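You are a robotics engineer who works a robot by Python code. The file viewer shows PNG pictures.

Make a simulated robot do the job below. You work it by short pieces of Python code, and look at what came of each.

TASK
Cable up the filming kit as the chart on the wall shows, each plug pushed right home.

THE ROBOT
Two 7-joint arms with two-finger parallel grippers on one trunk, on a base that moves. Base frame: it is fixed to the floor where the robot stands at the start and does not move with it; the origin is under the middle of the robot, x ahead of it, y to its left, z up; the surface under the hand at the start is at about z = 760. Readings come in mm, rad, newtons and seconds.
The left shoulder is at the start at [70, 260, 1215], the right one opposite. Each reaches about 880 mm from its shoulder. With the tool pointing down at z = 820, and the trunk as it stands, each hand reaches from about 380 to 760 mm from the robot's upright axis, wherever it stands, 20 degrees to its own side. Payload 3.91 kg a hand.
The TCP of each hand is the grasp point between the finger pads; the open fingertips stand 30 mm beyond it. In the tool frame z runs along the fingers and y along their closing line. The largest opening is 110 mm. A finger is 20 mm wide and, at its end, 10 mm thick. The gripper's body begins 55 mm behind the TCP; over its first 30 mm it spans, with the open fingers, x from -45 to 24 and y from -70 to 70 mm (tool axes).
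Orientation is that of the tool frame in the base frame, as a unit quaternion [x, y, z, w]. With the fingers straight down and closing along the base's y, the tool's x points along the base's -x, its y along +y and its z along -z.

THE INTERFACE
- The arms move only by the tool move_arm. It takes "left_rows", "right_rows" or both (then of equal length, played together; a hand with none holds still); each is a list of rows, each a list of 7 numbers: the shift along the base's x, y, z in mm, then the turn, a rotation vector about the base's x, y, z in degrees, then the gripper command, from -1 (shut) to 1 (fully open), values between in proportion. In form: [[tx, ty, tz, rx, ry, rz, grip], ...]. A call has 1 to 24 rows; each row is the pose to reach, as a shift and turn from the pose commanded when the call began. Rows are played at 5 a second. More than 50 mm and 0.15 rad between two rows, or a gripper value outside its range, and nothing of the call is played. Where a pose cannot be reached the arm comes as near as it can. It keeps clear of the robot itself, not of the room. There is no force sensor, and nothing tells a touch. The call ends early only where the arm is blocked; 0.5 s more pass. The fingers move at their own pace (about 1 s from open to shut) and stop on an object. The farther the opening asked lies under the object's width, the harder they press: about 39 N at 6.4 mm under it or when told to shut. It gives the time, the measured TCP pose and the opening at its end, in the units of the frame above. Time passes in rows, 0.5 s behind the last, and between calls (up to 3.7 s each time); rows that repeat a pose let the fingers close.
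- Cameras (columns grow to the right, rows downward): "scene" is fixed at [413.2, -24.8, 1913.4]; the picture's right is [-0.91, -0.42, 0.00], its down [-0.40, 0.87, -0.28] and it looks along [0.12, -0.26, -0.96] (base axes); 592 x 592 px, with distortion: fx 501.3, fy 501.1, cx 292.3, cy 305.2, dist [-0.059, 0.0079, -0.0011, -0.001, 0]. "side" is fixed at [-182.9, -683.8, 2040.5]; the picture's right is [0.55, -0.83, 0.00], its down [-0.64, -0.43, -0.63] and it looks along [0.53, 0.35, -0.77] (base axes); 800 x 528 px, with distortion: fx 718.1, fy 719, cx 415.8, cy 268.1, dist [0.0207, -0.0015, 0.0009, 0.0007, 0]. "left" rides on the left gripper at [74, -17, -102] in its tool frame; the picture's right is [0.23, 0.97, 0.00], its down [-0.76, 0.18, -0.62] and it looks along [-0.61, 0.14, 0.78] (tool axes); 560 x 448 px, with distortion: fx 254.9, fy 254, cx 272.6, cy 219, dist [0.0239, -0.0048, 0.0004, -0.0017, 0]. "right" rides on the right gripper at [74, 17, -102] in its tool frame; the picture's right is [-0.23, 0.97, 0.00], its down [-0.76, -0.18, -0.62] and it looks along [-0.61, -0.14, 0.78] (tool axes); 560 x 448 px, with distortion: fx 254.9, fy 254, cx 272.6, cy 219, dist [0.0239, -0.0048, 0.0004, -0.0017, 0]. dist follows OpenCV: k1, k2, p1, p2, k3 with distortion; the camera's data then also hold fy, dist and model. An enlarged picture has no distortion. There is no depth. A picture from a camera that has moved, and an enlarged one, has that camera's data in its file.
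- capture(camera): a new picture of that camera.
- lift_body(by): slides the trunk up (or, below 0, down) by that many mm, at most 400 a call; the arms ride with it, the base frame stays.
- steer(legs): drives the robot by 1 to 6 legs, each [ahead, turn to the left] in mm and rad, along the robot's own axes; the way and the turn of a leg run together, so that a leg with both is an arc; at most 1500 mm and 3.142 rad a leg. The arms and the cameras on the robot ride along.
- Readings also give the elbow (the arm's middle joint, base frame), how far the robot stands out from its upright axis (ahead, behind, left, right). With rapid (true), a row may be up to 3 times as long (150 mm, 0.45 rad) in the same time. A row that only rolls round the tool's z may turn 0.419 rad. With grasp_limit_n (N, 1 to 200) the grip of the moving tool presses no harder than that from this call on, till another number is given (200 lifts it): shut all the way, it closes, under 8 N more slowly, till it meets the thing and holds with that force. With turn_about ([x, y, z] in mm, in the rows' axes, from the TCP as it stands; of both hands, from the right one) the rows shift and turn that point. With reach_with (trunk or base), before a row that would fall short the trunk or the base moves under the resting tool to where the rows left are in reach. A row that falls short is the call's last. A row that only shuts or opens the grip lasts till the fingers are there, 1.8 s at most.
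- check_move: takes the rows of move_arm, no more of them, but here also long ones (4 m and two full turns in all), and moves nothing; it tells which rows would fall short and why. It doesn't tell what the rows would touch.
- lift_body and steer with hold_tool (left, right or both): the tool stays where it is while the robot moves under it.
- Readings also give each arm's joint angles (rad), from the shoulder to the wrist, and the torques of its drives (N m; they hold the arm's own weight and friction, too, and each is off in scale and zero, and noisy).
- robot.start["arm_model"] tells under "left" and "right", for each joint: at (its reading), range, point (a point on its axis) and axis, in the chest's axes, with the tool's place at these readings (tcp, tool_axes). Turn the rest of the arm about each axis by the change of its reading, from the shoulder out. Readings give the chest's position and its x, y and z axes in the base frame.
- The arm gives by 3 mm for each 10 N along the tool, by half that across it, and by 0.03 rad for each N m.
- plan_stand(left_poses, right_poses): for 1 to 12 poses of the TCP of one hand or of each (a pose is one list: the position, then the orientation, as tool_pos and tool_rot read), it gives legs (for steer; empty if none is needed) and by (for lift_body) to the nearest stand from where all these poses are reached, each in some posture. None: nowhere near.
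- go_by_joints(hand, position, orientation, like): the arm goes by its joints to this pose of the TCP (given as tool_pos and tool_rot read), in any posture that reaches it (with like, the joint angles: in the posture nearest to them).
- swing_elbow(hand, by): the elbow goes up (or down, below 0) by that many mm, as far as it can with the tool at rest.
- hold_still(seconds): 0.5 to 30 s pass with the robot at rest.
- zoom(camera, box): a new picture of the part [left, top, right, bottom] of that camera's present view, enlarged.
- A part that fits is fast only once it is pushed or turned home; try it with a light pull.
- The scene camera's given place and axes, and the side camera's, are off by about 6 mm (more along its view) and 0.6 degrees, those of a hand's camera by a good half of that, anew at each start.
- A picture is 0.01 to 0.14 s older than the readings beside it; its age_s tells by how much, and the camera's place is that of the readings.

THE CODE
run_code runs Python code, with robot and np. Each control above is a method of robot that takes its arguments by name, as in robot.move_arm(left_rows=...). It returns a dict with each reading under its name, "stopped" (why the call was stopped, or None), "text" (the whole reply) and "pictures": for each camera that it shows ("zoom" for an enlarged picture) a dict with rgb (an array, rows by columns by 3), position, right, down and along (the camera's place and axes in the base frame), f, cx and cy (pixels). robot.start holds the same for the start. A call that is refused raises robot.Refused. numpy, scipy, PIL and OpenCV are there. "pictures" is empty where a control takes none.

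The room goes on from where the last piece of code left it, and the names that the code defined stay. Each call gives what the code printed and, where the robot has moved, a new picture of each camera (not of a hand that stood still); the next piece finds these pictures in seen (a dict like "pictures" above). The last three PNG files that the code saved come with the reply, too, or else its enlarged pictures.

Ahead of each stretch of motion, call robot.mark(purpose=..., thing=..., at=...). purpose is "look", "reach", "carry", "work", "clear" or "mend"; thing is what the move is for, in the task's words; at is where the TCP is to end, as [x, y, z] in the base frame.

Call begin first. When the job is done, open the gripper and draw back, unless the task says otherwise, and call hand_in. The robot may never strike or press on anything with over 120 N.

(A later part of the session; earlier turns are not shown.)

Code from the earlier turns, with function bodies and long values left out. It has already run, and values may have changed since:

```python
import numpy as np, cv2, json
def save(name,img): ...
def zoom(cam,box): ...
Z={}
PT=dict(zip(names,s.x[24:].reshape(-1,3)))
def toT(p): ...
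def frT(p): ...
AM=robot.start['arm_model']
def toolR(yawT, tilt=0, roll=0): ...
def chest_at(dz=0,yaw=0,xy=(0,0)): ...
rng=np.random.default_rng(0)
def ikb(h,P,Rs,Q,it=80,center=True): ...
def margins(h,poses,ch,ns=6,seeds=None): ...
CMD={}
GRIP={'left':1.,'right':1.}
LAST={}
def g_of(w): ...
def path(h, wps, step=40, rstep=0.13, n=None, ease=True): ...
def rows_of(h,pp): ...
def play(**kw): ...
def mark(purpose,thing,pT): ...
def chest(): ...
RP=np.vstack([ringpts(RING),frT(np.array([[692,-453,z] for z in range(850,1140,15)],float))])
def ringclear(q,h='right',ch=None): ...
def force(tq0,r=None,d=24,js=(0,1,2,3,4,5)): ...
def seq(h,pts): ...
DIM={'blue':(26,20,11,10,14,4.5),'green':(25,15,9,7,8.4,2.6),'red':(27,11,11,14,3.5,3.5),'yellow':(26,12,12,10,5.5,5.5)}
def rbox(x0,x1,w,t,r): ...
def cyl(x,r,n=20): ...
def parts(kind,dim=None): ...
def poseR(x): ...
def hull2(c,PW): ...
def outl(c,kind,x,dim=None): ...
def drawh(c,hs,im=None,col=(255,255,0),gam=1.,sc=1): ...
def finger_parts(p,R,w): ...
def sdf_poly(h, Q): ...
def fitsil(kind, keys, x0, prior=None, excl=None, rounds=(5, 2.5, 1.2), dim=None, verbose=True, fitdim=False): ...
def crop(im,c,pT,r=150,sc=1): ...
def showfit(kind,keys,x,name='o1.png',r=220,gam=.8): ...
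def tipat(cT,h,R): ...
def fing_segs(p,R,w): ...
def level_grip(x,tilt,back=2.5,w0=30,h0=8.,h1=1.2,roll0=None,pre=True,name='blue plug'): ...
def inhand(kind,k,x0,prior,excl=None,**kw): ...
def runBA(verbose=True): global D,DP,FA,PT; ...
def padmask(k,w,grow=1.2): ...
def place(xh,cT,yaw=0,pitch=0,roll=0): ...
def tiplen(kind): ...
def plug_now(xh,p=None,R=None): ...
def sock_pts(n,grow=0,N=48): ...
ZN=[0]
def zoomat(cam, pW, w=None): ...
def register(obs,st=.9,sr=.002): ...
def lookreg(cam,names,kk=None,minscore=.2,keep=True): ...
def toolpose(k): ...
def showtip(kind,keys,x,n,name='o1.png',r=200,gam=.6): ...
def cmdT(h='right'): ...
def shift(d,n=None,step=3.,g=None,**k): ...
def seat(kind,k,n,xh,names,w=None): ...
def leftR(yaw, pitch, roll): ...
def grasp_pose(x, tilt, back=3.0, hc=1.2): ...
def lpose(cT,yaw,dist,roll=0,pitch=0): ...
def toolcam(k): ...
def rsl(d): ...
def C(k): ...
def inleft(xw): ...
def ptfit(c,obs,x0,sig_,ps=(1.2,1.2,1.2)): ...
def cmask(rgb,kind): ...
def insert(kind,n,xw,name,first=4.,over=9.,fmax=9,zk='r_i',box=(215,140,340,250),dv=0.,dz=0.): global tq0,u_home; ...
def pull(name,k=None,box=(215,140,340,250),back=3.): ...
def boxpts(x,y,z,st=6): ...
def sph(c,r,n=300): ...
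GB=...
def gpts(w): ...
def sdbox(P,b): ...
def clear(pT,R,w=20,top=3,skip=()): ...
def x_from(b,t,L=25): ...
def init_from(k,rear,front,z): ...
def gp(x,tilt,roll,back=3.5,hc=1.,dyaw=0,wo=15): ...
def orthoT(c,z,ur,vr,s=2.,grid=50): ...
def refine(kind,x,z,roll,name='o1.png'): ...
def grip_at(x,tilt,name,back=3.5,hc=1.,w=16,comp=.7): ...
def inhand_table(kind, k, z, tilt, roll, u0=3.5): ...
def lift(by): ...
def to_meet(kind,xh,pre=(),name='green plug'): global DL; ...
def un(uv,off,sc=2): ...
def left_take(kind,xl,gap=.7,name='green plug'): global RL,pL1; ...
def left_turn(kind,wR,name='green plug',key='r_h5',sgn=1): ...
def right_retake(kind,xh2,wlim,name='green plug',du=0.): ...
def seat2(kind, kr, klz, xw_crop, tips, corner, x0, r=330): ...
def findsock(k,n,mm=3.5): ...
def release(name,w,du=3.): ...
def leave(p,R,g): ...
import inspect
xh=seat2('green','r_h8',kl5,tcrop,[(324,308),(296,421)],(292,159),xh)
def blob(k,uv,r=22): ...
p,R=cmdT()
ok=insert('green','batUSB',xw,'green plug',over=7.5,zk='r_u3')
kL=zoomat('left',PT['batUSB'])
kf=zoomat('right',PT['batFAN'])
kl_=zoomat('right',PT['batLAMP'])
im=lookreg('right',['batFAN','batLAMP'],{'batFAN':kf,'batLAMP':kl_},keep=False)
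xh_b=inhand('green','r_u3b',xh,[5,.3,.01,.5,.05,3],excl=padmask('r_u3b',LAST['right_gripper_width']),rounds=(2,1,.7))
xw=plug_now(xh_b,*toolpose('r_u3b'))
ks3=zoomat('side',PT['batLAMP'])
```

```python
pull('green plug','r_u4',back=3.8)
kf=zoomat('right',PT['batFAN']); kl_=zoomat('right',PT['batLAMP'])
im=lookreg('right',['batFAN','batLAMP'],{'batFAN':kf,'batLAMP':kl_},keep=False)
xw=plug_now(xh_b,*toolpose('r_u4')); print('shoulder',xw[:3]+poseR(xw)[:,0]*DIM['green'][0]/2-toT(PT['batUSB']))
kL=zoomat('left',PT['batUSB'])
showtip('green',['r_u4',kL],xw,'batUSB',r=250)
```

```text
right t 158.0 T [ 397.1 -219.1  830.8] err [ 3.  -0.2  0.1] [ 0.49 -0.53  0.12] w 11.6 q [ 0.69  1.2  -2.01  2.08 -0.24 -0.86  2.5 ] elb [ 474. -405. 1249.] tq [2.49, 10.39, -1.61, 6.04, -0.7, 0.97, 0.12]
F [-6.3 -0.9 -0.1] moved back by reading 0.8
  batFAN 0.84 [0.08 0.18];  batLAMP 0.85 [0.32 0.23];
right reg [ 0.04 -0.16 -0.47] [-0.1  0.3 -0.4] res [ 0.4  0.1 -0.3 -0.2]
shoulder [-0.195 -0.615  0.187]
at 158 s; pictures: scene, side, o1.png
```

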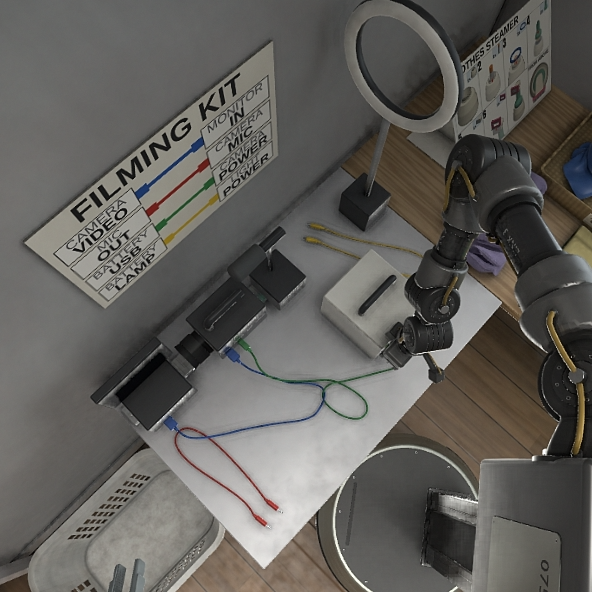

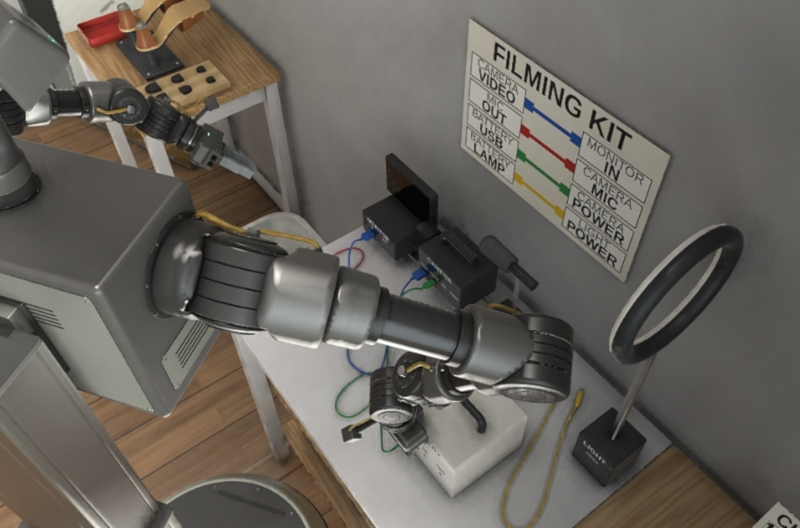

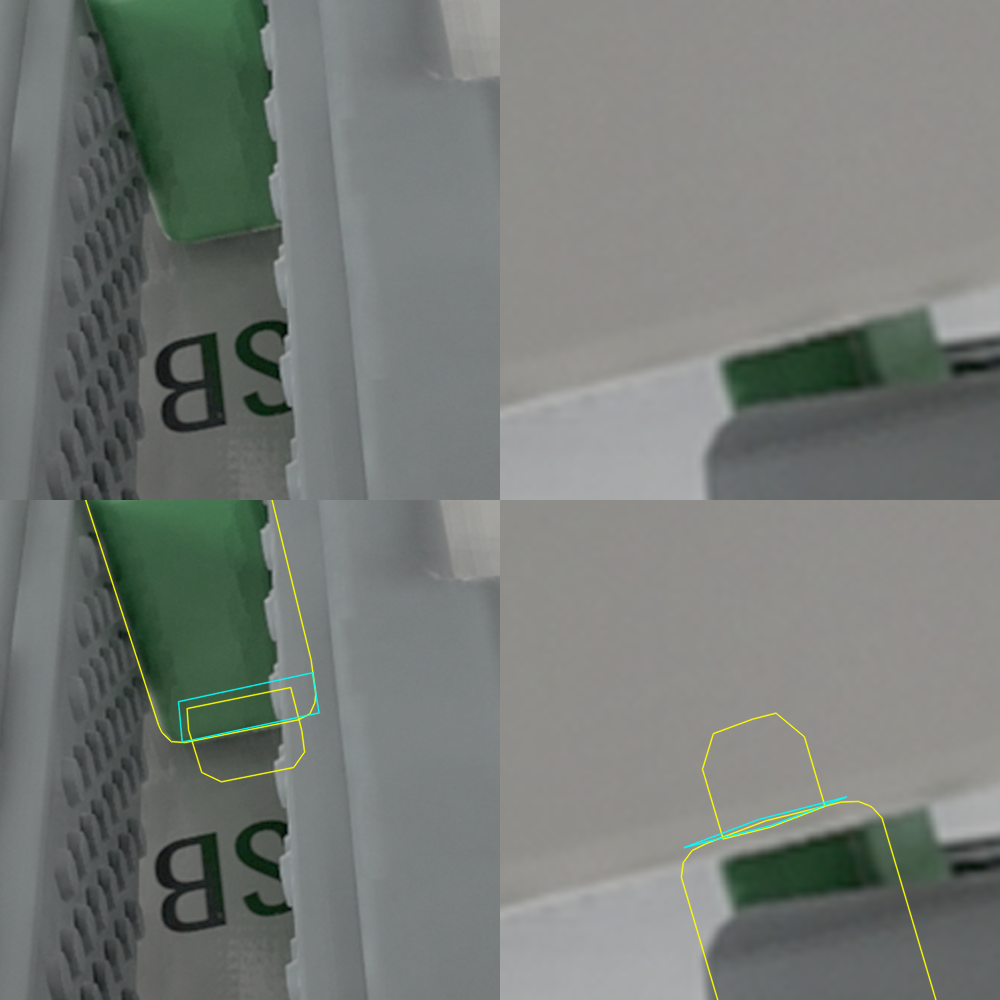

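```python
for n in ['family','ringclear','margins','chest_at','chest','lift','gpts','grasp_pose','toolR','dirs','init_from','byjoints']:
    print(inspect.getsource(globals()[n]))
print(chest())
ky=zoomat('scene',frT([735,-320,765])); ky2=zoomat('side',frT([735,-320,765]))
save('o1.png',np.hstack([cv2.resize(Z[ky]['rgb'],(528,528)),Z[ky2]['rgb']]))
```

```text
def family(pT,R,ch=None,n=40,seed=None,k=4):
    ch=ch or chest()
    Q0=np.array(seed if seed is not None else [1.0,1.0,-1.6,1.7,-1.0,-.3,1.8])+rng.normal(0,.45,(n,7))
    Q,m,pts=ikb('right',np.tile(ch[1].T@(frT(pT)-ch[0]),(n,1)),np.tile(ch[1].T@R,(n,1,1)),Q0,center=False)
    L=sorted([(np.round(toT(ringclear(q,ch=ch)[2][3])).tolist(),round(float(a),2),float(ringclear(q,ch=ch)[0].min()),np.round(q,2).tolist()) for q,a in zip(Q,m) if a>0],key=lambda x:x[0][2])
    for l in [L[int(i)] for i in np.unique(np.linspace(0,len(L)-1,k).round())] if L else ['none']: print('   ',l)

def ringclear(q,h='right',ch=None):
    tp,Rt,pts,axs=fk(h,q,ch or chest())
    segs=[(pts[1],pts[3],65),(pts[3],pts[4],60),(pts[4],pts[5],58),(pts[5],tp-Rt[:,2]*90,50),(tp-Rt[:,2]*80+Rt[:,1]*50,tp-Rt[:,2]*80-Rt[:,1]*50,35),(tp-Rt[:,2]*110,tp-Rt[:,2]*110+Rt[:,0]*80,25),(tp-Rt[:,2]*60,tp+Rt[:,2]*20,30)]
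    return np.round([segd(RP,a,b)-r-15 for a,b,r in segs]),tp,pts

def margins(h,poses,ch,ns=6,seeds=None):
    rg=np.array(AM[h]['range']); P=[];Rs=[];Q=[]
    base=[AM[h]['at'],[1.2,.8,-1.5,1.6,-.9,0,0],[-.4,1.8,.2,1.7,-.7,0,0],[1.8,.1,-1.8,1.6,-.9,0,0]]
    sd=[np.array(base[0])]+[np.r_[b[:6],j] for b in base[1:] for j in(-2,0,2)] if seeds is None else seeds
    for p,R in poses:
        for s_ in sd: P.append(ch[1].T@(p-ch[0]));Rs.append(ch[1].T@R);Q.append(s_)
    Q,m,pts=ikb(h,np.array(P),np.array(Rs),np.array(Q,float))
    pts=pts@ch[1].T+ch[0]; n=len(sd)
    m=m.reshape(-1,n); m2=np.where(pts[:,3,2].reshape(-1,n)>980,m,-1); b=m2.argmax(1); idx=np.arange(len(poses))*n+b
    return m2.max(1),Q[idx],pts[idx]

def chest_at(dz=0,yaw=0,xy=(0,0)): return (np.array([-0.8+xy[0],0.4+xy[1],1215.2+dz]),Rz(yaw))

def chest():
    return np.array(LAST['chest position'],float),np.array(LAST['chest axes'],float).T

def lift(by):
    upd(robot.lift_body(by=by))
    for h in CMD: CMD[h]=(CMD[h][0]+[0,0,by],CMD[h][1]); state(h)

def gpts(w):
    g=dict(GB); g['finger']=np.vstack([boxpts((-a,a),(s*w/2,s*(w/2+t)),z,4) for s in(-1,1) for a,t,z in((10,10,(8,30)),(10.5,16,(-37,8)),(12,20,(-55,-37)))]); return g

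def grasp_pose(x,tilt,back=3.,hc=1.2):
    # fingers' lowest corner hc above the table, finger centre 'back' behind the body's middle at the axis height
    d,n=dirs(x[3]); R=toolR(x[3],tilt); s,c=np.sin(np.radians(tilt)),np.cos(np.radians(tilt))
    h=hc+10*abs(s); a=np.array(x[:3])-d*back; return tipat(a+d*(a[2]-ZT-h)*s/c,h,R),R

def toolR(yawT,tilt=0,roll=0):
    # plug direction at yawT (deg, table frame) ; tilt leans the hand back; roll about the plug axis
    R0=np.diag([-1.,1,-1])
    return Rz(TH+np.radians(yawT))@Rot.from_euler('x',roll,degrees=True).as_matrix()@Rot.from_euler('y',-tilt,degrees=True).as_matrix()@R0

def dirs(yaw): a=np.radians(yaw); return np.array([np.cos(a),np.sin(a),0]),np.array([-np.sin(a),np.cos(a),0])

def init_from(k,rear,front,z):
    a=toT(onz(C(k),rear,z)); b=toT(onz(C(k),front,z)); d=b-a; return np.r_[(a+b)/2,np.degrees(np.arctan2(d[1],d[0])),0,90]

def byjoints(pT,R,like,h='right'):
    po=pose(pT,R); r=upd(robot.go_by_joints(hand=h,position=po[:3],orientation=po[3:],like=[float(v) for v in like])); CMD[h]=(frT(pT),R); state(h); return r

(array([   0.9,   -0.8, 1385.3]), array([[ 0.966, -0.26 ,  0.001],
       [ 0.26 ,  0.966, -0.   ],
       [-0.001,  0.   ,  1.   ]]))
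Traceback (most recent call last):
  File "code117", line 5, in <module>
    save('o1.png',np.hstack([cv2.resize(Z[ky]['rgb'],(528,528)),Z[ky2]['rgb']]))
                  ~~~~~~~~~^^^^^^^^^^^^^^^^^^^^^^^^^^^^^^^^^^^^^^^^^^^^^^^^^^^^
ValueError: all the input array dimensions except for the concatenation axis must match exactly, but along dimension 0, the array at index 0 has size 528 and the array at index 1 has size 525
at 158 s; pictures: 436_zoom.png, 438_zoom.png
```

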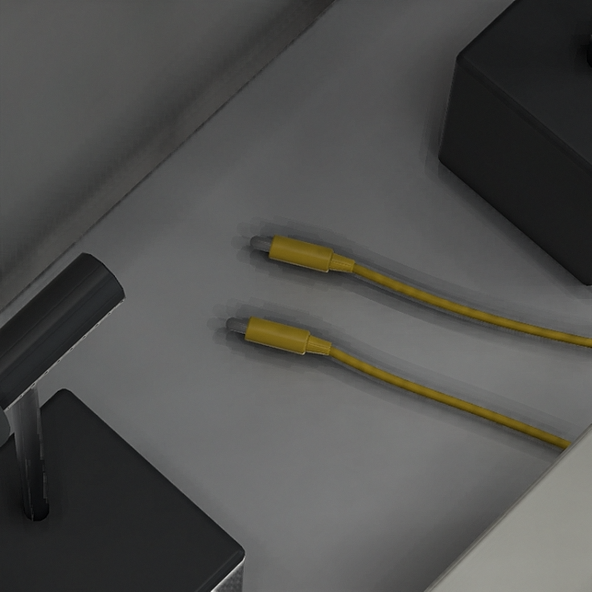

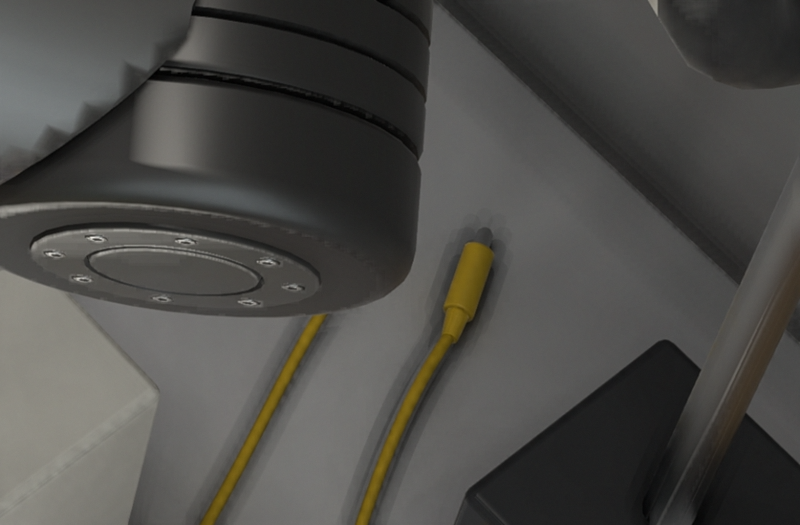

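```python
xY1=fitsil('yellow',[ky],np.array([729,-304,765.3,29,0,0.]),prior=[5,5,.05,10,.05,.01],rounds=(4,2,1))
xY2=fitsil('yellow',[ky,ky2],np.array([749,-338,765.3,29,0,0.]),prior=[5,5,.5,10,.05,.01],rounds=(4,2,1))
print(AM['right']['range'])
YAWB=0.2627
def fam(pT,R,ch,n=60,seed=None):
    Q0=np.array(seed if seed is not None else [1.0,1.0,-1.6,1.4,-.6,-.5,1.8])+rng.normal(0,.5,(n,7))
    Q,m,pts=ikb('right',np.tile(ch[1].T@(frT(pT)-ch[0]),(n,1)),np.tile(ch[1].T@R,(n,1,1)),Q0,center=False)
    return [(toT(ringclear(q,ch=ch)[2][3]),a,ringclear(q,ch=ch)[0].min(),q) for q,a in zip(Q,m) if a>0]
def summ(L):
    if not L: return 'none'
    b=max(L,key=lambda l:l[1]); 
    return 'm %.2f ring@best %d elb %s | ring %d..%d'%(b[1],b[2],np.round(b[0]),min(l[2] for l in L),max(l[2] for l in L))
for dz in (20,70,120,170):
    ch=chest_at(dz,YAWB)
    for tilt in (6,10,14):
        for nm,x in(('Y1',xY1),('Y2',xY2)):
            p,R=grasp_pose(x,tilt); print(dz,tilt,nm,summ(fam(p,R,ch)))
for tilt in (6,10,14):
    for nm,x in(('Y1',xY1),('Y2',xY2)):
        p,R=grasp_pose(x,tilt); print(tilt,nm,np.round(p),clear(p,R,20))
```

```text
yellow [ 730.82 -303.48  765.3    28.44    0.      0.  ] dim [26.  10.6 10.6] {'sc_a69': (174, 0.29)}
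yellow [ 748.88 -337.65  766.54   28.53   -0.      0.  ] dim [26.  10.6 10.6] {'sc_a69': (174, 0.26), 'side_a70': (194, 0.16)}
[[-1.15192, 2.96706], [-0.40143, 2.56563], [-2.56563, 2.56563], [0.03491, 2.51327], [-1.46608, 1.46608], [-2.00713, 2.00713], [-3.00197, 3.00197]]
20 6 Y1 m 0.60 ring@best 22 elb [ 514. -387. 1185.] | ring 17..61
20 6 Y2 m 0.56 ring@best 19 elb [ 519. -380. 1184.] | ring 4..35
20 10 Y1 m 0.68 ring@best 18 elb [ 503. -403. 1187.] | ring 12..55
20 10 Y2 m 0.64 ring@best 13 elb [ 505. -399. 1184.] | ring -6..17
20 14 Y1 m 0.76 ring@best 18 elb [ 490. -419. 1186.] | ring -5..43
20 14 Y2 m 0.71 ring@best 10 elb [ 493. -415. 1185.] | ring -2..16
70 6 Y1 m 0.60 ring@best 26 elb [ 523. -364. 1208.] | ring 13..41
70 6 Y2 m 0.45 ring@best 30 elb [ 529. -354. 1206.] | ring -22..35
70 10 Y1 m 0.67 ring@best 20 elb [ 511. -383. 1207.] | ring 8..36
70 10 Y2 m 0.52 ring@best 18 elb [ 517. -375. 1208.] | ring -13..25
70 14 Y1 m 0.74 ring@best 16 elb [ 501. -398. 1209.] | ring 13..39
70 14 Y2 m 0.59 ring@best 11 elb [ 506. -391. 1209.] | ring -15..14
120 6 Y1 m 0.46 ring@best 61 elb [ 415. -248. 1029.] | ring 38..61
120 6 Y2 m 0.27 ring@best 35 elb [ 532. -323. 1215.] | ring 35..35
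120 10 Y1 m 0.53 ring@best 33 elb [ 521. -353. 1228.] | ring 23..48
120 10 Y2 m 0.36 ring@best 25 elb [ 524. -343. 1220.] | ring 0..25
120 14 Y1 m 0.59 ring@best 25 elb [ 511. -370. 1228.] | ring 15..38
120 14 Y2 m 0.43 ring@best 16 elb [ 516. -360. 1224.] | ring -10..16
170 6 Y1 m 0.24 ring@best 61 elb [ 530. -293. 1233.] | ring 42..61
170 6 Y2 none
170 10 Y1 m 0.34 ring@best 55 elb [ 416. -224. 1074.] | ring 20..55
170 10 Y2 m 0.09 ring@best 25 elb [ 519. -301. 1216.] | ring 25..25
170 14 Y1 m 0.40 ring@best 49 elb [ 412. -205. 1070.] | ring 29..49
170 14 Y2 m 0.17 ring@best 16 elb [ 516. -317. 1224.] | ring 16..16
6 Y1 [ 726. -306.  792.] [(26.4, 'cam', 'battery'), (39.7, 'housing', 'light'), (40.3, 'rail', 'light')]
6 Y2 [ 744. -340.  792.] [(7.5, 'rail', 'light'), (14.6, 'housing', 'light'), (29.4, 'cam', 'light')]
10 Y1 [ 724. -307.  792.] [(18.4, 'cam', 'battery'), (36.0, 'housing', 'light'), (37.3, 'rail', 'light')]
10 Y2 [ 742. -341.  792.] [(3.4, 'rail', 'light'), (12.0, 'housing', 'light'), (21.7, 'cam', 'light')]
14 Y1 [ 722. -308.  793.] [(9.9, 'cam', 'battery'), (32.2, 'housing', 'light'), (34.2, 'rail', 'light')]
14 Y2 [ 741. -342.  793.] [(0.7, 'rail', 'light'), (9.5, 'housing', 'light'), (16.6, 'cam', 'light')]
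at 158 s; pictures: none, as the robot has not moved
```

```python
xhy=np.array([3,0,-27,0,-6,0.])
SL=toT(PT['lightP'])
for dz in (70,110):
    ch=chest_at(dz,YAWB)
    for roll in (0,-12,-20,-28,20):
        p,R=place(xhy,SL-[13,0,0],0,0,roll); print(dz,roll,np.round(p),summ(fam(p,R,ch)),clear(p,R,20,top=2))
xR1=np.array([357,250,765,187,0,0.]); xR2=np.array([362,211,765,187,0,0.])
xhr=np.array([3,0,-27,0,-3,0.])
for dz in (70,110,140,170):
    ch=chest_at(dz,YAWB)
    for nm,(p,R) in [('LAMP',place(xhy,toT(PT['batLAMP'])-[13,0,0])),('LAMPpre',place(xhy,toT(PT['batLAMP'])-[40,0,60*-1])),('mic',place(xhr,toT(PT['micOUT'])-[13,0,0])),('camMIC',place(xhr,toT(PT['camMIC'])-[13,0,0])),('camMICpre',place(xhr,toT(PT['camMIC'])-[45,0,-30]))]:
        print(dz,nm,summ(fam(p,R,ch)))
    for nm,x in(('R1',xR1),('R2',xR2)):
        p,R=grasp_pose(x,3); print(dz,nm,summ(fam(p,R,ch,seed=[1.2,.4,-1.5,1.6,-.6,-.5,-1.])))
```

```text
70 0 [ 630. -454.  828.] m 0.82 ring@best -3 elb [ 436. -474. 1260.] | ring -5..7 [(5.9, 'finger', 'light'), (10.0, 'wrist', 'pole')]
70 -12 [ 630. -448.  828.] m 0.66 ring@best -4 elb [ 451. -461. 1253.] | ring -7..10 [(5.9, 'finger', 'light'), (14.7, 'box', 'pole')]
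70 -20 [ 630. -445.  827.] m 0.56 ring@best 2 elb [ 468. -445. 1246.] | ring -2..16 [(5.9, 'finger', 'light'), (14.8, 'box', 'pole')]
70 -28 [ 630. -441.  825.] m 0.44 ring@best 11 elb [ 485. -424. 1234.] | ring 7..21 [(5.9, 'finger', 'light'), (10.0, 'housing', 'battery')]
70 20 [ 630. -463.  827.] m 0.67 ring@best 17 elb [ 434. -475. 1253.] | ring 17..17 [(5.9, 'finger', 'light'), (15.0, 'box', 'pole')]
110 0 [ 630. -454.  828.] m 0.79 ring@best -7 elb [ 450. -459. 1275.] | ring -12..7 [(5.9, 'finger', 'light'), (10.0, 'wrist', 'pole')]
110 -12 [ 630. -448.  828.] m 0.76 ring@best -7 elb [ 463. -446. 1267.] | ring -12..10 [(5.9, 'finger', 'light'), (14.7, 'box', 'pole')]
110 -20 [ 630. -445.  827.] m 0.65 ring@best 0 elb [ 476. -430. 1259.] | ring -2..16 [(5.9, 'finger', 'light'), (14.8, 'box', 'pole')]
110 -28 [ 630. -441.  825.] m 0.56 ring@best 11 elb [ 496. -406. 1251.] | ring 10..21 [(5.9, 'finger', 'light'), (10.0, 'housing', 'battery')]
110 20 [ 630. -463.  827.] m 0.55 ring@best 17 elb [ 449. -457. 1261.] | ring -15..17 [(5.9, 'finger', 'light'), (15.0, 'box', 'pole')]
70 LAMP m 0.21 ring@best 95 elb [ 415. -490. 1264.] | ring 68..244
70 LAMPpre m 0.02 ring@best 69 elb [ 447. -463. 1332.] | ring 69..142
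70 mic m 0.37 ring@best 27 elb [ 525. -361. 1209.] | ring 26..188
70 camMIC m 0.09 ring@best 125 elb [ 567. -243. 1201.] | ring 125..133
70 camMICpre none
70 R1 m 0.34 ring@best 375 elb [ 470.   63. 1157.] | ring 372..387
70 R2 m 0.42 ring@best 366 elb [ 493.   45. 1175.] | ring 358..387
110 LAMP m 0.32 ring@best 87 elb [ 422. -481. 1272.] | ring 56..244
110 LAMPpre m 0.12 ring@best 49 elb [ 467. -448. 1332.] | ring 49..236
110 mic m 0.45 ring@best 33 elb [ 523. -352. 1224.] | ring 33..188
110 camMIC m 0.16 ring@best 129 elb [ 562. -238. 1217.] | ring 129..333
110 camMICpre m 0.01 ring@best 118 elb [ 559. -250. 1215.] | ring 118..118
110 R1 m 0.34 ring@best 377 elb [ 454.   57. 1159.] | ring 374..391
110 R2 m 0.42 ring@best 367 elb [ 480.   40. 1180.] | ring 358..391
140 LAMP m 0.41 ring@best 125 elb [ 381. -497. 1261.] | ring 36..244
140 LAMPpre m 0.20 ring@best 94 elb [ 422. -484. 1325.] | ring 94..236
140 mic m 0.50 ring@best 40 elb [ 521. -344. 1234.] | ring 40..188
140 camMIC m 0.22 ring@best 134 elb [ 556. -234. 1228.] | ring 133..318
140 camMICpre m 0.07 ring@best 121 elb [ 553. -248. 1226.] | ring 121..129
140 R1 m 0.33 ring@best 381 elb [ 439.   54. 1165.] | ring 378..395
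140 R2 m 0.42 ring@best 367 elb [ 467.   29. 1173.] | ring 360..394
170 LAMP m 0.51 ring@best 139 elb [ 363. -496. 1261.] | ring 28..244
170 LAMPpre m 0.28 ring@best 106 elb [ 411. -487. 1326.] | ring 66..236
170 mic m 0.56 ring@best 50 elb [ 518. -334. 1244.] | ring 50..188
170 camMIC m 0.27 ring@best 140 elb [ 549. -228. 1238.] | ring 139..315
170 camMICpre m 0.14 ring@best 125 elb [ 549. -244. 1243.] | ring 124..328
170 R1 m 0.33 ring@best 384 elb [ 412.   38. 1151.] | ring 383..400
170 R2 m 0.42 ring@best 369 elb [ 450.   21. 1173.] | ring 363..395
at 158 s; pictures: none, as the robot has not moved
```

```python
RT=toT(RP); print(len(RP),RT.min(0),RT.max(0))
ch=chest_at(110,YAWB)
for tilt in (6,10,14,18):
    xx=np.array([3,0,-27,0,-tilt,0.])
    for roll in (0,-12,-22,-30):
        p,R=place(xx,SL-[13,0,0],0,0,roll); L=fam(p,R,ch,n=40); b=max(L,key=lambda l:l[1]); rc,tp,pts=ringclear(b[3],ch=ch)
        print(tilt,roll,'m %.2f'%b[1],rc,'elb',np.round(toT(pts[3])),'wr',np.round(toT(pts[4])),np.round(toT(pts[5])),'range',min(l[2] for l in L),max(l[2] for l in L),clear(p,R,20,top=3)[1:])
for tilt in (6,10,14):
    p,R=grasp_pose(xY2,tilt); L=fam(p,R,ch,n=40); b=max(L,key=lambda l:l[1]); rc,tp,pts=ringclear(b[3],ch=ch); print('Y2',tilt,rc,np.round(toT(pts[3:6])))
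print({k:(v.min(0),v.max(0)) for k,v in GB.items()})
```

```text
92 [ 583.917 -456.703  850.   ] [ 804.327 -445.352 1367.353]
6 0 m 0.79 [55. -7.  7.  7. 20. 34. 19.] elb [ 451. -459. 1275.] wr [ 598. -447. 1093.] [ 610. -454. 1017.] range -13.0 7.0 [(10.0, 'wrist', 'pole'), (14.7, 'box', 'pole')]
6 -12 m 0.76 [41. -7. 17. 10. 20. 39. 19.] elb [ 463. -446. 1268.] wr [ 609. -403. 1090.] [ 610. -409. 1012.] range -12.0 5.0 [(14.7, 'box', 'pole'), (18.2, 'wrist', 'pole')]
6 -22 m 0.63 [25.  3. 41. 18. 21. 49. 21.] elb [ 481. -425. 1257.] wr [ 618. -364. 1078.] [ 610. -373. 1001.] range 1.0 18.0 [(15.4, 'box', 'pole'), (20.2, 'housing', 'battery')]
6 -30 m 0.53 [16. 14. 62. 27. 21. 60. 22.] elb [ 500. -399. 1247.] wr [ 626. -330. 1062.] [ 610. -346.  988.] range 14.0 21.0 [(8.4, 'housing', 'battery'), (19.1, 'rail', 'battery')]
10 0 m 0.85 [64.  5. 18. 15. 28. 43. 22.] elb [ 442. -467. 1279.] wr [ 580. -451. 1091.] [ 595. -454. 1015.] range 0.0 11.0 [(21.3, 'box', 'pole'), (25.2, 'wrist', 'pole')]
10 -12 m 0.85 [51.  1. 23. 18. 28. 47. 22.] elb [ 454. -455. 1271.] wr [ 592. -409. 1088.] [ 595. -410. 1010.] range -6.0 18.0 [(21.3, 'box', 'pole'), (30.6, 'rail', 'light')]
10 -22 m 0.70 [32.  7. 48. 25. 28. 57. 23.] elb [ 472. -435. 1260.] wr [ 602. -370. 1076.] [ 595. -374.  999.] range 2.0 23.0 [(18.2, 'housing', 'battery'), (21.9, 'box', 'pole')]
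10 -30 m 0.58 [19. 14. 70. 33. 28. 66. 25.] elb [ 491. -410. 1249.] wr [ 610. -336. 1061.] [ 595. -347.  986.] range 12.0 25.0 [(5.7, 'finger', 'light'), (17.1, 'rail', 'battery')]
14 0 m 0.90 [76. 20. 32. 22. 35. 52. 24.] elb [ 432. -475. 1280.] wr [ 563. -456. 1087.] [ 580. -454. 1011.] range 13.0 22.0 [(28.0, 'box', 'pole'), (40.0, 'wrist', 'pole')]
14 -12 m 0.91 [67. 15. 32. 25. 35. 56. 25.] elb [ 439. -467. 1267.] wr [ 574. -415. 1084.] [ 580. -410. 1007.] range 3.0 22.0 [(28.0, 'box', 'pole'), (32.7, 'rail', 'light')]
14 -22 m 0.78 [42. 15. 52. 32. 35. 64. 26.] elb [ 462. -445. 1260.] wr [ 585. -376. 1074.] [ 580. -375.  996.] range 6.0 26.0 [(18.2, 'housing', 'battery'), (26.1, 'rail', 'battery')]
14 -30 m 0.68 [259.  94.  80.  39.  35.  73.  27.] elb [ 300. -411. 1044.] wr [ 532. -398. 1020.] [ 580. -349.  983.] range 12.0 27.0 [(5.6, 'finger', 'light'), (17.8, 'rail', 'battery')]
18 0 m 0.90 [83. 34. 47. 30. 42. 62. 26.] elb [ 426. -480. 1282.] wr [ 546. -460. 1082.] [ 566. -454. 1007.] range 26.0 26.0 [(34.8, 'box', 'pole'), (42.4, 'rail', 'light')]
18 -12 m 0.95 [81. 30. 45. 33. 42. 65. 27.] elb [ 426. -476. 1265.] wr [ 557. -421. 1079.] [ 566. -411. 1003.] range 13.0 27.0 [(34.8, 'box', 'pole'), (35.3, 'rail', 'light')]
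18 -22 m 0.86 [56. 26. 59. 39. 42. 72. 27.] elb [ 448. -457. 1257.] wr [ 568. -384. 1069.] [ 566. -377.  992.] range 10.0 27.0 [(18.2, 'housing', 'battery'), (26.5, 'rail', 'battery')]
18 -30 m 0.73 [34. 25. 80. 45. 42. 80. 28.] elb [ 471. -433. 1247.] wr [ 578. -351. 1056.] [ 566. -351.  980.] range 12.0 28.0 [(5.6, 'finger', 'light'), (18.4, 'rail', 'battery')]
Y2 6 [50. 47. 36. 44. 44. 35. 74.] [[ 532. -329. 1215.]
 [ 700. -331. 1051.]
 [ 726. -350.  981.]]
Y2 10 [36. 31. 25. 33. 37. 34. 69.] [[ 524. -349. 1220.]
 [ 686. -345. 1051.]
 [ 713. -357.  980.]]
Y2 14 [27. 20. 16. 24. 30. 34. 65.] [[ 514. -367. 1222.]
 [ 672. -358. 1049.]
 [ 700. -364.  977.]]
{'rail': (array([-23.5, -55. , -75. ]), array([ 23.5,  55. , -55. ])), 'housing': (array([ -25.,  -57., -115.]), array([ 25.,  57., -73.])), 'box': (array([ -46.,  -23., -130.]), array([-22.,  23., -62.])), 'cam': (array([  58.,   -3., -135.]), array([ 98.,  37., -92.])), 'wrist': (array([ -63.96 ,  -63.942, -253.978]), array([ 63.053,  63.932, -94.229]))}
at 158 s; pictures: none, as the robot has not moved
```

```python
kr=zoomat('scene',frT([360,230,765]))
xR1=fitsil('red',[kr],np.array([357,250,765,187,0,0.]),prior=[5,5,.05,10,.05,.01],rounds=(4,2,1))
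xR2=fitsil('red',[kr],np.array([362,211,765,187,0,0.]),prior=[5,5,.05,10,.05,.01],rounds=(4,2,1))
showfit('red',[kr],xR2,r=280)
pg,Rg=grasp_pose(xR2,3,back=3,hc=1.); phov=toT(frT(pg)-Rg[:,2]*22); print(pg,phov)
p,R=cmdT(); p=p+[3,0,0]; g=g_of(20)
CM=dict(CMD); GR=dict(GRIP); CMD['right']=(frT(p+[-3,0,20]),R); GRIP['right']=g
wps=[(p+[-22,12,45],toolR(8,7),g),([385,-40,895],toolR(80,5),g),([375,150,870],toolR(160,3),g),(phov+[0,-3,14],toolR(xR2[3]-3,3),g),(phov,Rg,g)]
rp=path('right',wps,rstep=.148); CMD.update(CM); GRIP.update(GR)
print(len(rp))
for p_,R_,g_ in rp: print(np.round(toT(p_)),clear(toT(p_),R_,20,top=1))
print(margins('right',[(p_,R_) for p_,R_,_ in rp],chest())[0].round(2))
```

```text
red [356.25 249.93 765.   187.16   0.     0.  ] dim [26. 10. 10.] {'sc_a71': (167, 0.1)}
red [361.36 209.95 765.   187.38   0.     0.  ] dim [26. 10. 10.] {'sc_a71': (170, 0.1)}
[365.708 210.512 791.482] [366.85  210.66  813.452]
24
[ 385. -213.  863.] [(15.5, 'finger', 'battery')]
[ 376. -197.  877.] [(21.9, 'finger', 'battery')]
[ 377. -178.  879.] [(18.6, 'finger', 'battery')]
[ 378. -160.  881.] [(15.9, 'finger', 'battery')]
[ 379. -141.  883.] [(29.4, 'finger', 'battery')]
[ 380. -122.  886.] [(42.9, 'finger', 'battery')]
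[ 381. -103.  888.] [(59.7, 'finger', 'battery')]
[382. -84. 890.] [(79.3, 'finger', 'battery')]
[384. -65. 892.] [(98.1, 'rail', 'battery')]
[385. -46. 894.] [(116.3, 'cam', 'battery')]
[384. -27. 893.] [(116.6, 'cam', 'battery')]
[383.  -8. 891.] [(121.6, 'cam', 'battery')]
[382.  12. 888.] [(132.0, 'cam', 'battery')]
[381.  31. 886.] [(142.0, 'cam', 'battery')]
[380.  50. 883.] [(151.2, 'rail', 'cableVID')]
[379.  70. 881.] [(155.2, 'rail', 'cableVID')]
[378.  89. 878.] [(156.9, 'cam', 'cableVID')]
[377. 109. 875.] [(148.9, 'cam', 'cableVID')]
[376. 128. 873.] [(146.0, 'cam', 'cableVID')]
[375. 147. 870.] [(150.2, 'cam', 'cableVID')]
[373. 167. 858.] [(148.1, 'cam', 'cableVID')]
[370. 186. 844.] [(137.2, 'rail', 'table')]
[367. 205. 829.] [(123.0, 'rail', 'table')]
[367. 211. 813.] [(107.1, 'rail', 'table')]
[0.31 0.25 0.24 0.24 0.24 0.25 0.25 0.27 0.28 0.3  0.34 0.37 0.42 0.45 0.45 0.45 0.45 0.45 0.45 0.44 0.44 0.44 0.43 0.42]
at 158 s; pictures: o1.png
```

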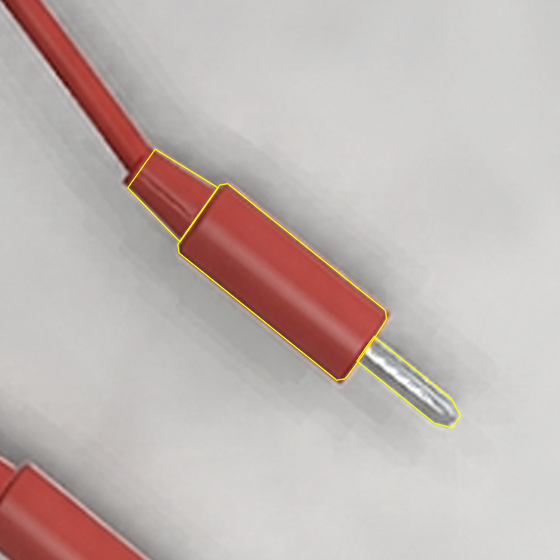

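```python
p,R=cmdT(); p=p+[3,0,0]; mark('clear','green plug',p+[-3,0,20])
play(right=seq('right',[(p,R,g)]*3+[(p+[-1,0,8],R,g),(p+[-3,0,20],R,g)]))
mark('reach','red plug',phov)
rp=path('right',wps,rstep=.148); t=robot.check_move(right_rows=rows_of('right',rp))['text']; print(t)
if 'every row is in reach' in t:
    play(right=rp)
    xR2=refine('red',xR2,765.,0)
```

```text
right t 159.4 T [ 393.2 -219.5  850.5] err [-0.8 -0.6 -0.2] [ 0.41  0.04 -0.1 ] w 19.4 q [ 0.72  1.23 -1.99  2.15 -0.31 -0.87  2.54] elb [ 475. -409. 1262.] tq [7.22, 11.26, 1.08, 4.02, 0.15, 0.03, 0.1]
right hand would fall short: row 23, 24 (row 23: joint 5, 7 at its end (1 is at the shoulder); short by 12.0 mm and 3.281 rad; another posture of the arm reaches the last pose; with reach_with the robot looks for a place from which the rows are in reach)
at 159 s; pictures: scene, right, side
```

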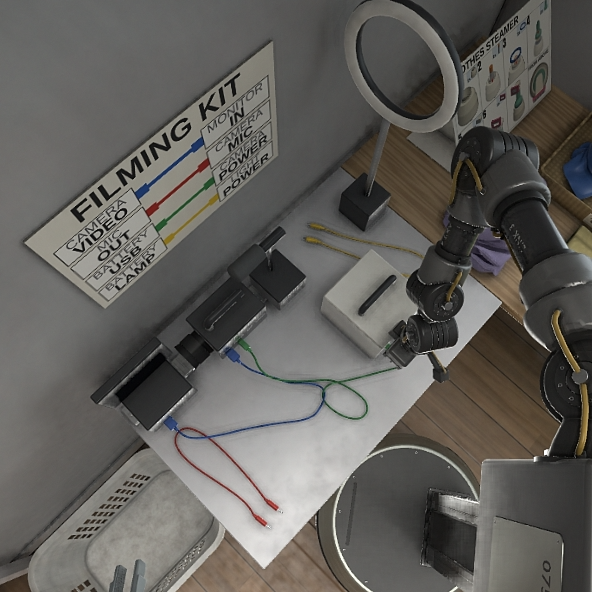

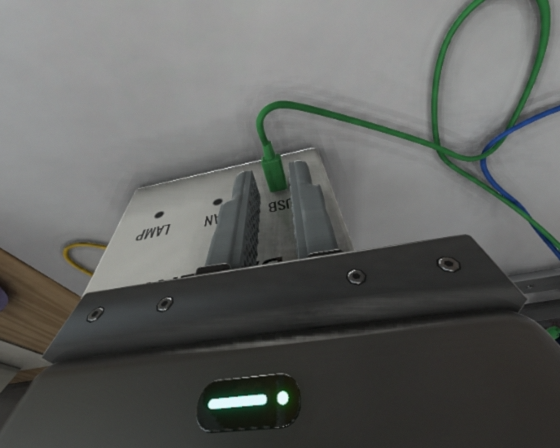

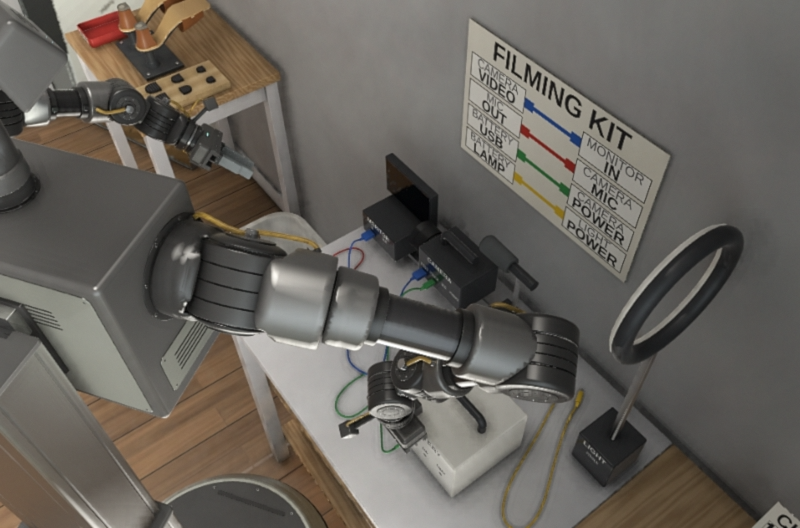

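```python
_rows_of=rows_of
def rows_of(h,pp):
    rows=_rows_of(h,pp); prev=np.zeros(3); out=[]
    for r in rows:
        r=list(r); v=np.array(r[3:6],float); a=np.linalg.norm(v)
        if a>1e-6:
            alt=v*(a-360)/a
            if np.linalg.norm(alt-prev)<np.linalg.norm(v-prev): v=alt
        prev=v; out.append([float(x) for x in (*r[:3],*v,r[6])])
    return out
print(np.round(rows_of('right',rp)[-4:],1))
t=robot.check_move(right_rows=rows_of('right',rp))['text']; print(t)
if 'every row is in reach' in t:
    play(right=rp)
    xR2=refine('red',xR2,765.,0)
```

```text
[[107.2 370.9   7.   -6.2   0.2 166.9  -0.6]
 [111.  390.   -7.2  -6.5  -0.2 175.1  -0.6]
 [114.8 409.1 -21.5  -6.8  -0.7 183.2  -0.6]
 [116.3 414.3 -37.3  -6.9  -1.  187.3  -0.6]]
every row is in reach
right t 164.7 T [366.  211.4 813.4] err [-0.9  0.8 -0.1] [-0.29 -0.08  0.33] w 19.4 q [ 1.17 -0.04 -2.17  1.28 -0.91 -0.18  0.26] elb [ 463.   48. 1222.] tq [21.51, -2.18, 4.33, 1.2, 0.16, 0.07, 0.1]
red [359.26 208.96 765.01 187.25   0.01  -0.  ] dim [26. 10. 10.] {'r_a72': (155, 0.08)}
at 165 s; pictures: scene, right, side, o1.png
```

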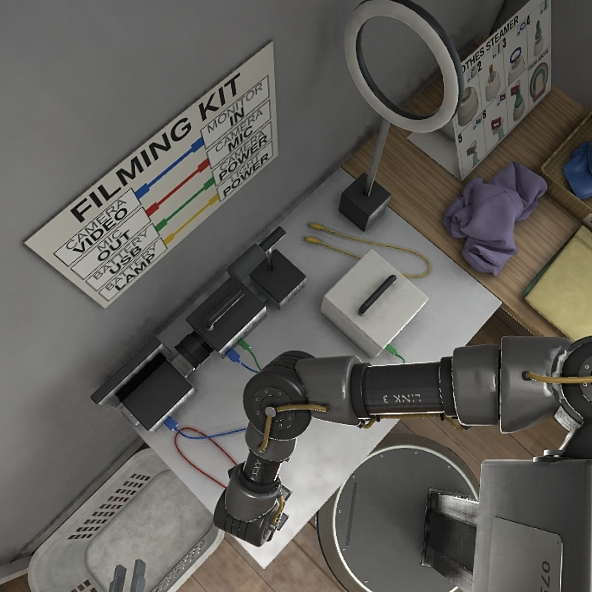

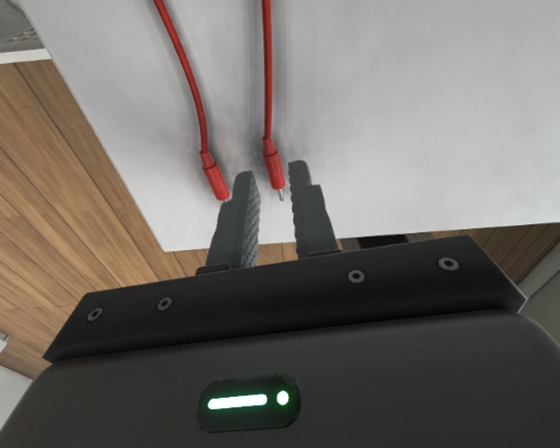

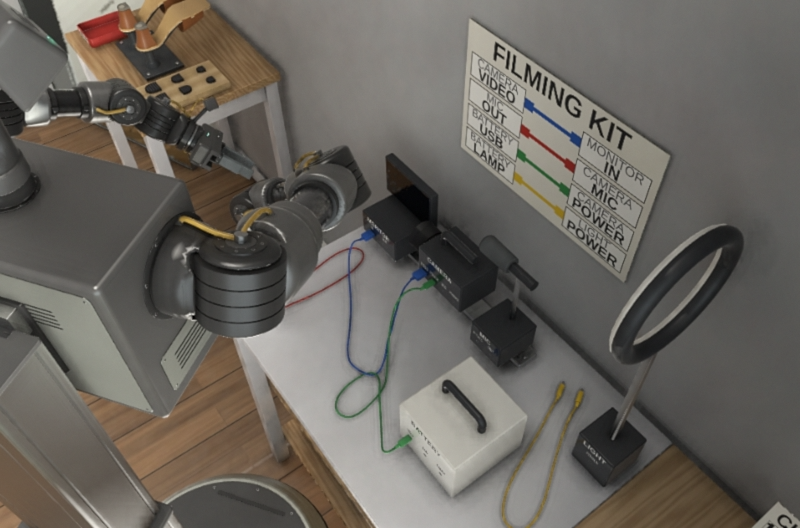

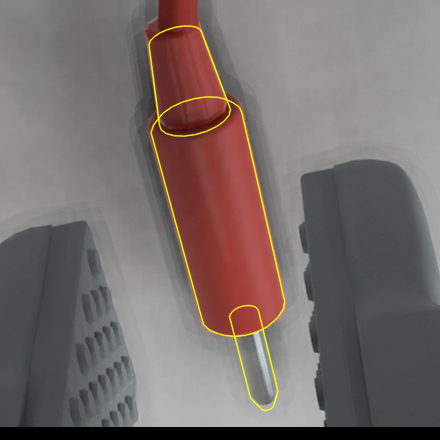

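```python
k1=zoomat('right',frT(xR1[:3])); k2='r_a72'
a1=fitsil('red',[k1],xR1,prior=[5,5,.05,10,.05,.01],rounds=(3,1.5,.8),excl={k1:padmask(k1,LAST['right_gripper_width'],.9)})
s2=np.array([361.36,209.95]); s1=np.array([356.25,249.93])
print('spacing hand',np.linalg.norm(a1[:2]-xR2[:2]),'scene',np.linalg.norm(s1-s2), a1[:2]-s1, xR2[:2]-s2)
b=fitsil('red',[k2],xR2,prior=[20,20,20,10,.05,.01],rounds=(1.5,.8),excl={k2:padmask(k2,LAST['right_gripper_width'],.9)})
b=fitsil('red',[k2],xR2,prior=[20,20,.01,10,.05,.01],rounds=(1.5,.8),excl={k2:padmask(k2,LAST['right_gripper_width'],.9)},fitdim=True)
kL=zoomat('left',frT(xR1[:3])); 
showfit('red',[k1,kL],a1)
```

```text
red [354.09 249.3  765.   187.     0.     0.  ] dim [26. 10. 10.] {'r_a73': (183, 0.11)}
spacing hand 40.66672035322117 scene 40.30524159461151 [-2.162 -0.633] [-2.098 -0.99 ]
red [361.04 208.93 767.57 187.31   0.01  -0.  ] dim [26. 10. 10.] {'r_a72': (158, 0.05)}
red [359.57 209.01 765.01 187.28   0.01  -0.  ] dim [26.53 10.21 10.  ] {'r_a72': (157, 0.04)}
at 165 s; pictures: o1.png
```

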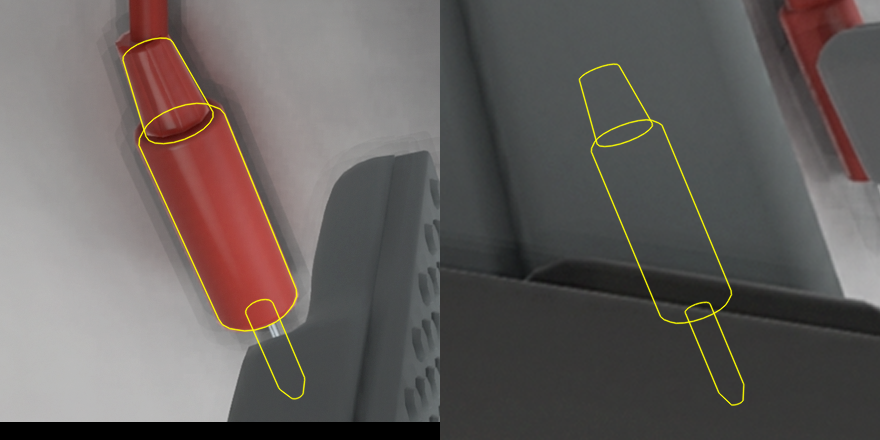

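```python
xR2=np.array([360.3,208.95,765.,187.3,0,0]); tqh=np.array(LAST['right_joint torques'])
pg,Rg=grip_at(xR2,3,'red plug',back=3.,hc=1.4,w=17)
print('F',force(tqh),LAST['right_gripper_width'])
Z['r_r1']=zoom('right',[222,135,322,225])
xh=inhand_table('red','r_r1',765.7,3,0,u0=3.); print(xh)
xf=inhand('red','r_r1',xh,[10,1,10,1,.3,.01],excl=padmask('r_r1',LAST['right_gripper_width']),rounds=(1.5,.7))
kL=zoomat('left',frT(xR2[:3])); save('o2.png',Z[kL]['rgb'])
```

```text
right t 165.9 T [363.3 207.4 791.7] err [-2.  -1.5 -0.2] [-0.3  -0.07  0.18] w 16.9 q [ 1.11 -0.04 -2.15  1.21 -0.9  -0.2   0.2 ] elb [ 455.   43. 1204.] tq [20.94, -3.2, 4.1, 1.35, 0.02, 0.04, 0.09]
right t 166.5 T [363.2 207.6 791.6] err [-2.1 -1.4 -0.3] [-0.3  -0.07  0.18] w 8.9 q [ 1.11 -0.04 -2.15  1.21 -0.9  -0.2   0.2 ] elb [ 455.   43. 1204.] tq [21.09, -3.04, 3.94, 1.21, 0.07, 0.13, 0.06]
F [-0.3 -0.3 -0.5] 8.9
red [  3.47  -0.02 -28.16   0.73  -3.01  -0.  ] dim [26. 10. 10.] {'T:r_r1': (96, 0.04)}
[  3.468  -0.022 -28.156   0.733  -3.005  -0.   ]
red [  3.68  -0.11 -28.55   0.63  -3.    -0.  ] dim [26. 10. 10.] {'T:r_r1': (95, 0.05)}
at 167 s; pictures: scene, right, side, o1.png, o2.png
```

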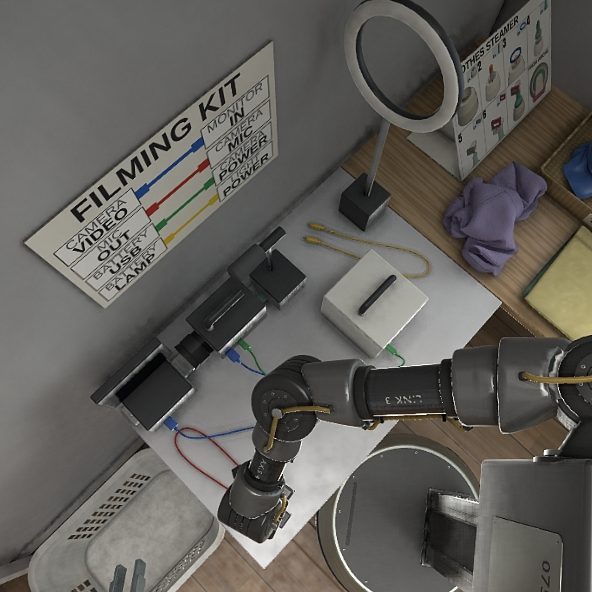

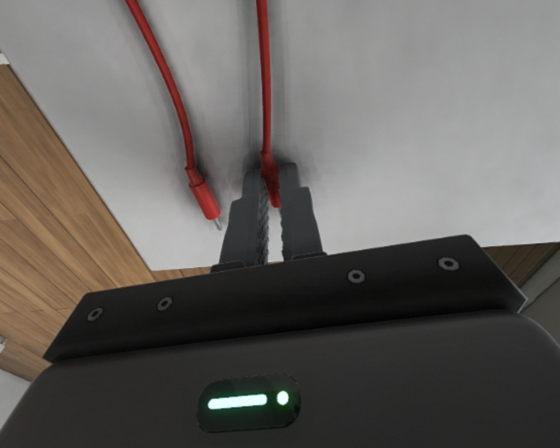

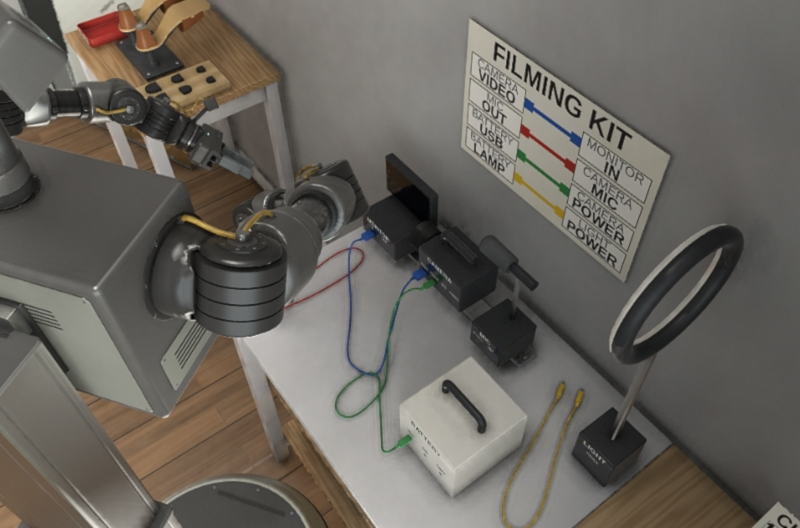

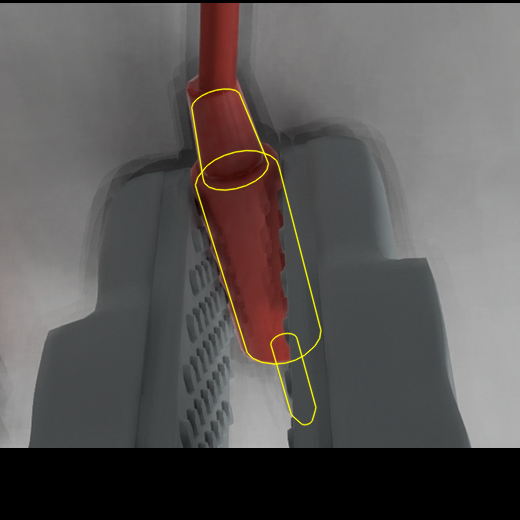

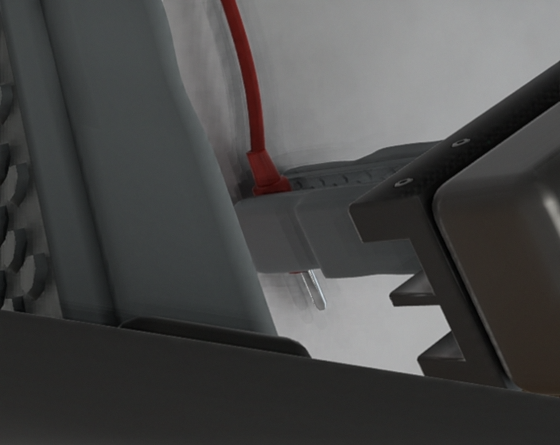

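```python
xh=inhand('red','r_r1',[2.2,0,-26.3,0,-3,0],[10,.3,.01,.5,.05,.01],excl=padmask('r_r1',LAST['right_gripper_width']),rounds=(2,1,.7))
S=toT(PT['camMIC']); pp,Rp=place(xh,S-[8+tiplen('red'),0,0]); ph,Rh=place(xh,S-[13,0,0]); print(pp,ph,clear(ph,Rh,10),clear(ph,Rh,18))
p,R=cmdT()
wps=[(p+[6,-2,45],toolR(182,3),-1),([430,150,905],toolR(125,3),-1),([520,40,918],toolR(45,3),-1),([578,-15,908],toolR(6,3),-1),(pp,Rp,-1)]
rp=path('right',wps,rstep=.14,step=35); print(len(rp))
for p_,R_,g_ in rp: print(np.round(toT(p_)),clear(toT(p_),R_,10,top=1))
m,Q,_=margins('right',[(p_,R_) for p_,R_,_ in rp]+[(frT(ph+[9,0,0]),Rh)],chest()); print(m.round(2),Q[-4:].round(2))
print(robot.check_move(right_rows=rows_of('right',rp[len(rp)%2^1::2]+[(frT(ph+[9,0,0]),Rh,-1)]))['text'])
```

```text
red [  2.72   0.5  -26.3    1.61  -3.    -0.  ] dim [26. 10. 10.] {'T:r_r1': (95, 0.07)}
[611.878 -21.223 887.904] [633.878 -21.223 887.904] [(5.1, 'finger', 'camera'), (11.9, 'finger', 'plugPOW'), (14.8, 'box', 'camhandle')] [(5.0, 'finger', 'camera'), (7.9, 'finger', 'plugPOW'), (14.8, 'box', 'camhandle')]
26
[368. 208. 809.] [(102.5, 'rail', 'table')]
[373. 206. 838.] [(132.2, 'rail', 'table')]
[381. 198. 848.] [(141.5, 'rail', 'table')]
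[389. 190. 857.] [(147.5, 'cam', 'cableVID')]
[397. 182. 867.] [(144.3, 'cam', 'cableVID')]
[405. 174. 876.] [(145.0, 'cam', 'cableVID')]
[413. 167. 885.] [(144.4, 'cam', 'cableVID')]
[421. 159. 895.] [(146.0, 'cam', 'cableVID')]
[429. 151. 904.] [(151.4, 'cam', 'cableVID')]
[438. 141. 906.] [(150.8, 'finger', 'cableVID')]
[447. 130. 907.] [(136.0, 'finger', 'cableVID')]
[455. 119. 909.] [(122.0, 'finger', 'cableVID')]
[464. 108. 910.] [(109.0, 'finger', 'cableVID')]
[473.  97. 911.] [(97.3, 'finger', 'cableVID')]
[482.  87. 912.] [(86.2, 'finger', 'cableVID')]
[491.  76. 914.] [(76.0, 'finger', 'cableVID')]
[499.  65. 915.] [(63.8, 'finger', 'cableVID')]
[508.  54. 916.] [(52.8, 'finger', 'cableVID')]
[517.  44. 918.] [(45.0, 'finger', 'cableVID')]
[528.  33. 917.] [(35.9, 'finger', 'cableVID')]
[539.  22. 915.] [(28.1, 'finger', 'cableVID')]
[551.  11. 913.] [(23.8, 'finger', 'cableVID')]
[563.  -0. 911.] [(18.0, 'finger', 'cableVID')]
[574. -11. 909.] [(23.8, 'finger', 'cableVID')]
[597. -19. 897.] [(11.9, 'finger', 'plugPOW')]
[612. -21. 888.] [(12.3, 'finger', 'plugPOW')]
[0.43 0.43 0.44 0.44 0.45 0.45 0.45 0.46 0.46 0.46 0.46 0.46 0.46 0.46 0.46 0.46 0.45 0.44 0.43 0.42 0.36 0.28 0.21 0.15 0.16 0.19 0.28] [[ 1.14  0.79 -1.67  1.67 -1.18 -0.39  2.85]
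 [ 1.07  0.79 -1.56  1.56 -1.19 -0.39  2.84]
 [ 1.03  0.78 -1.5   1.48 -1.19 -0.39  2.81]
 [ 1.08  0.76 -1.55  1.35 -1.15 -0.32  2.73]]
every row is in reach
at 167 s; pictures: scene, side, o1.png
```

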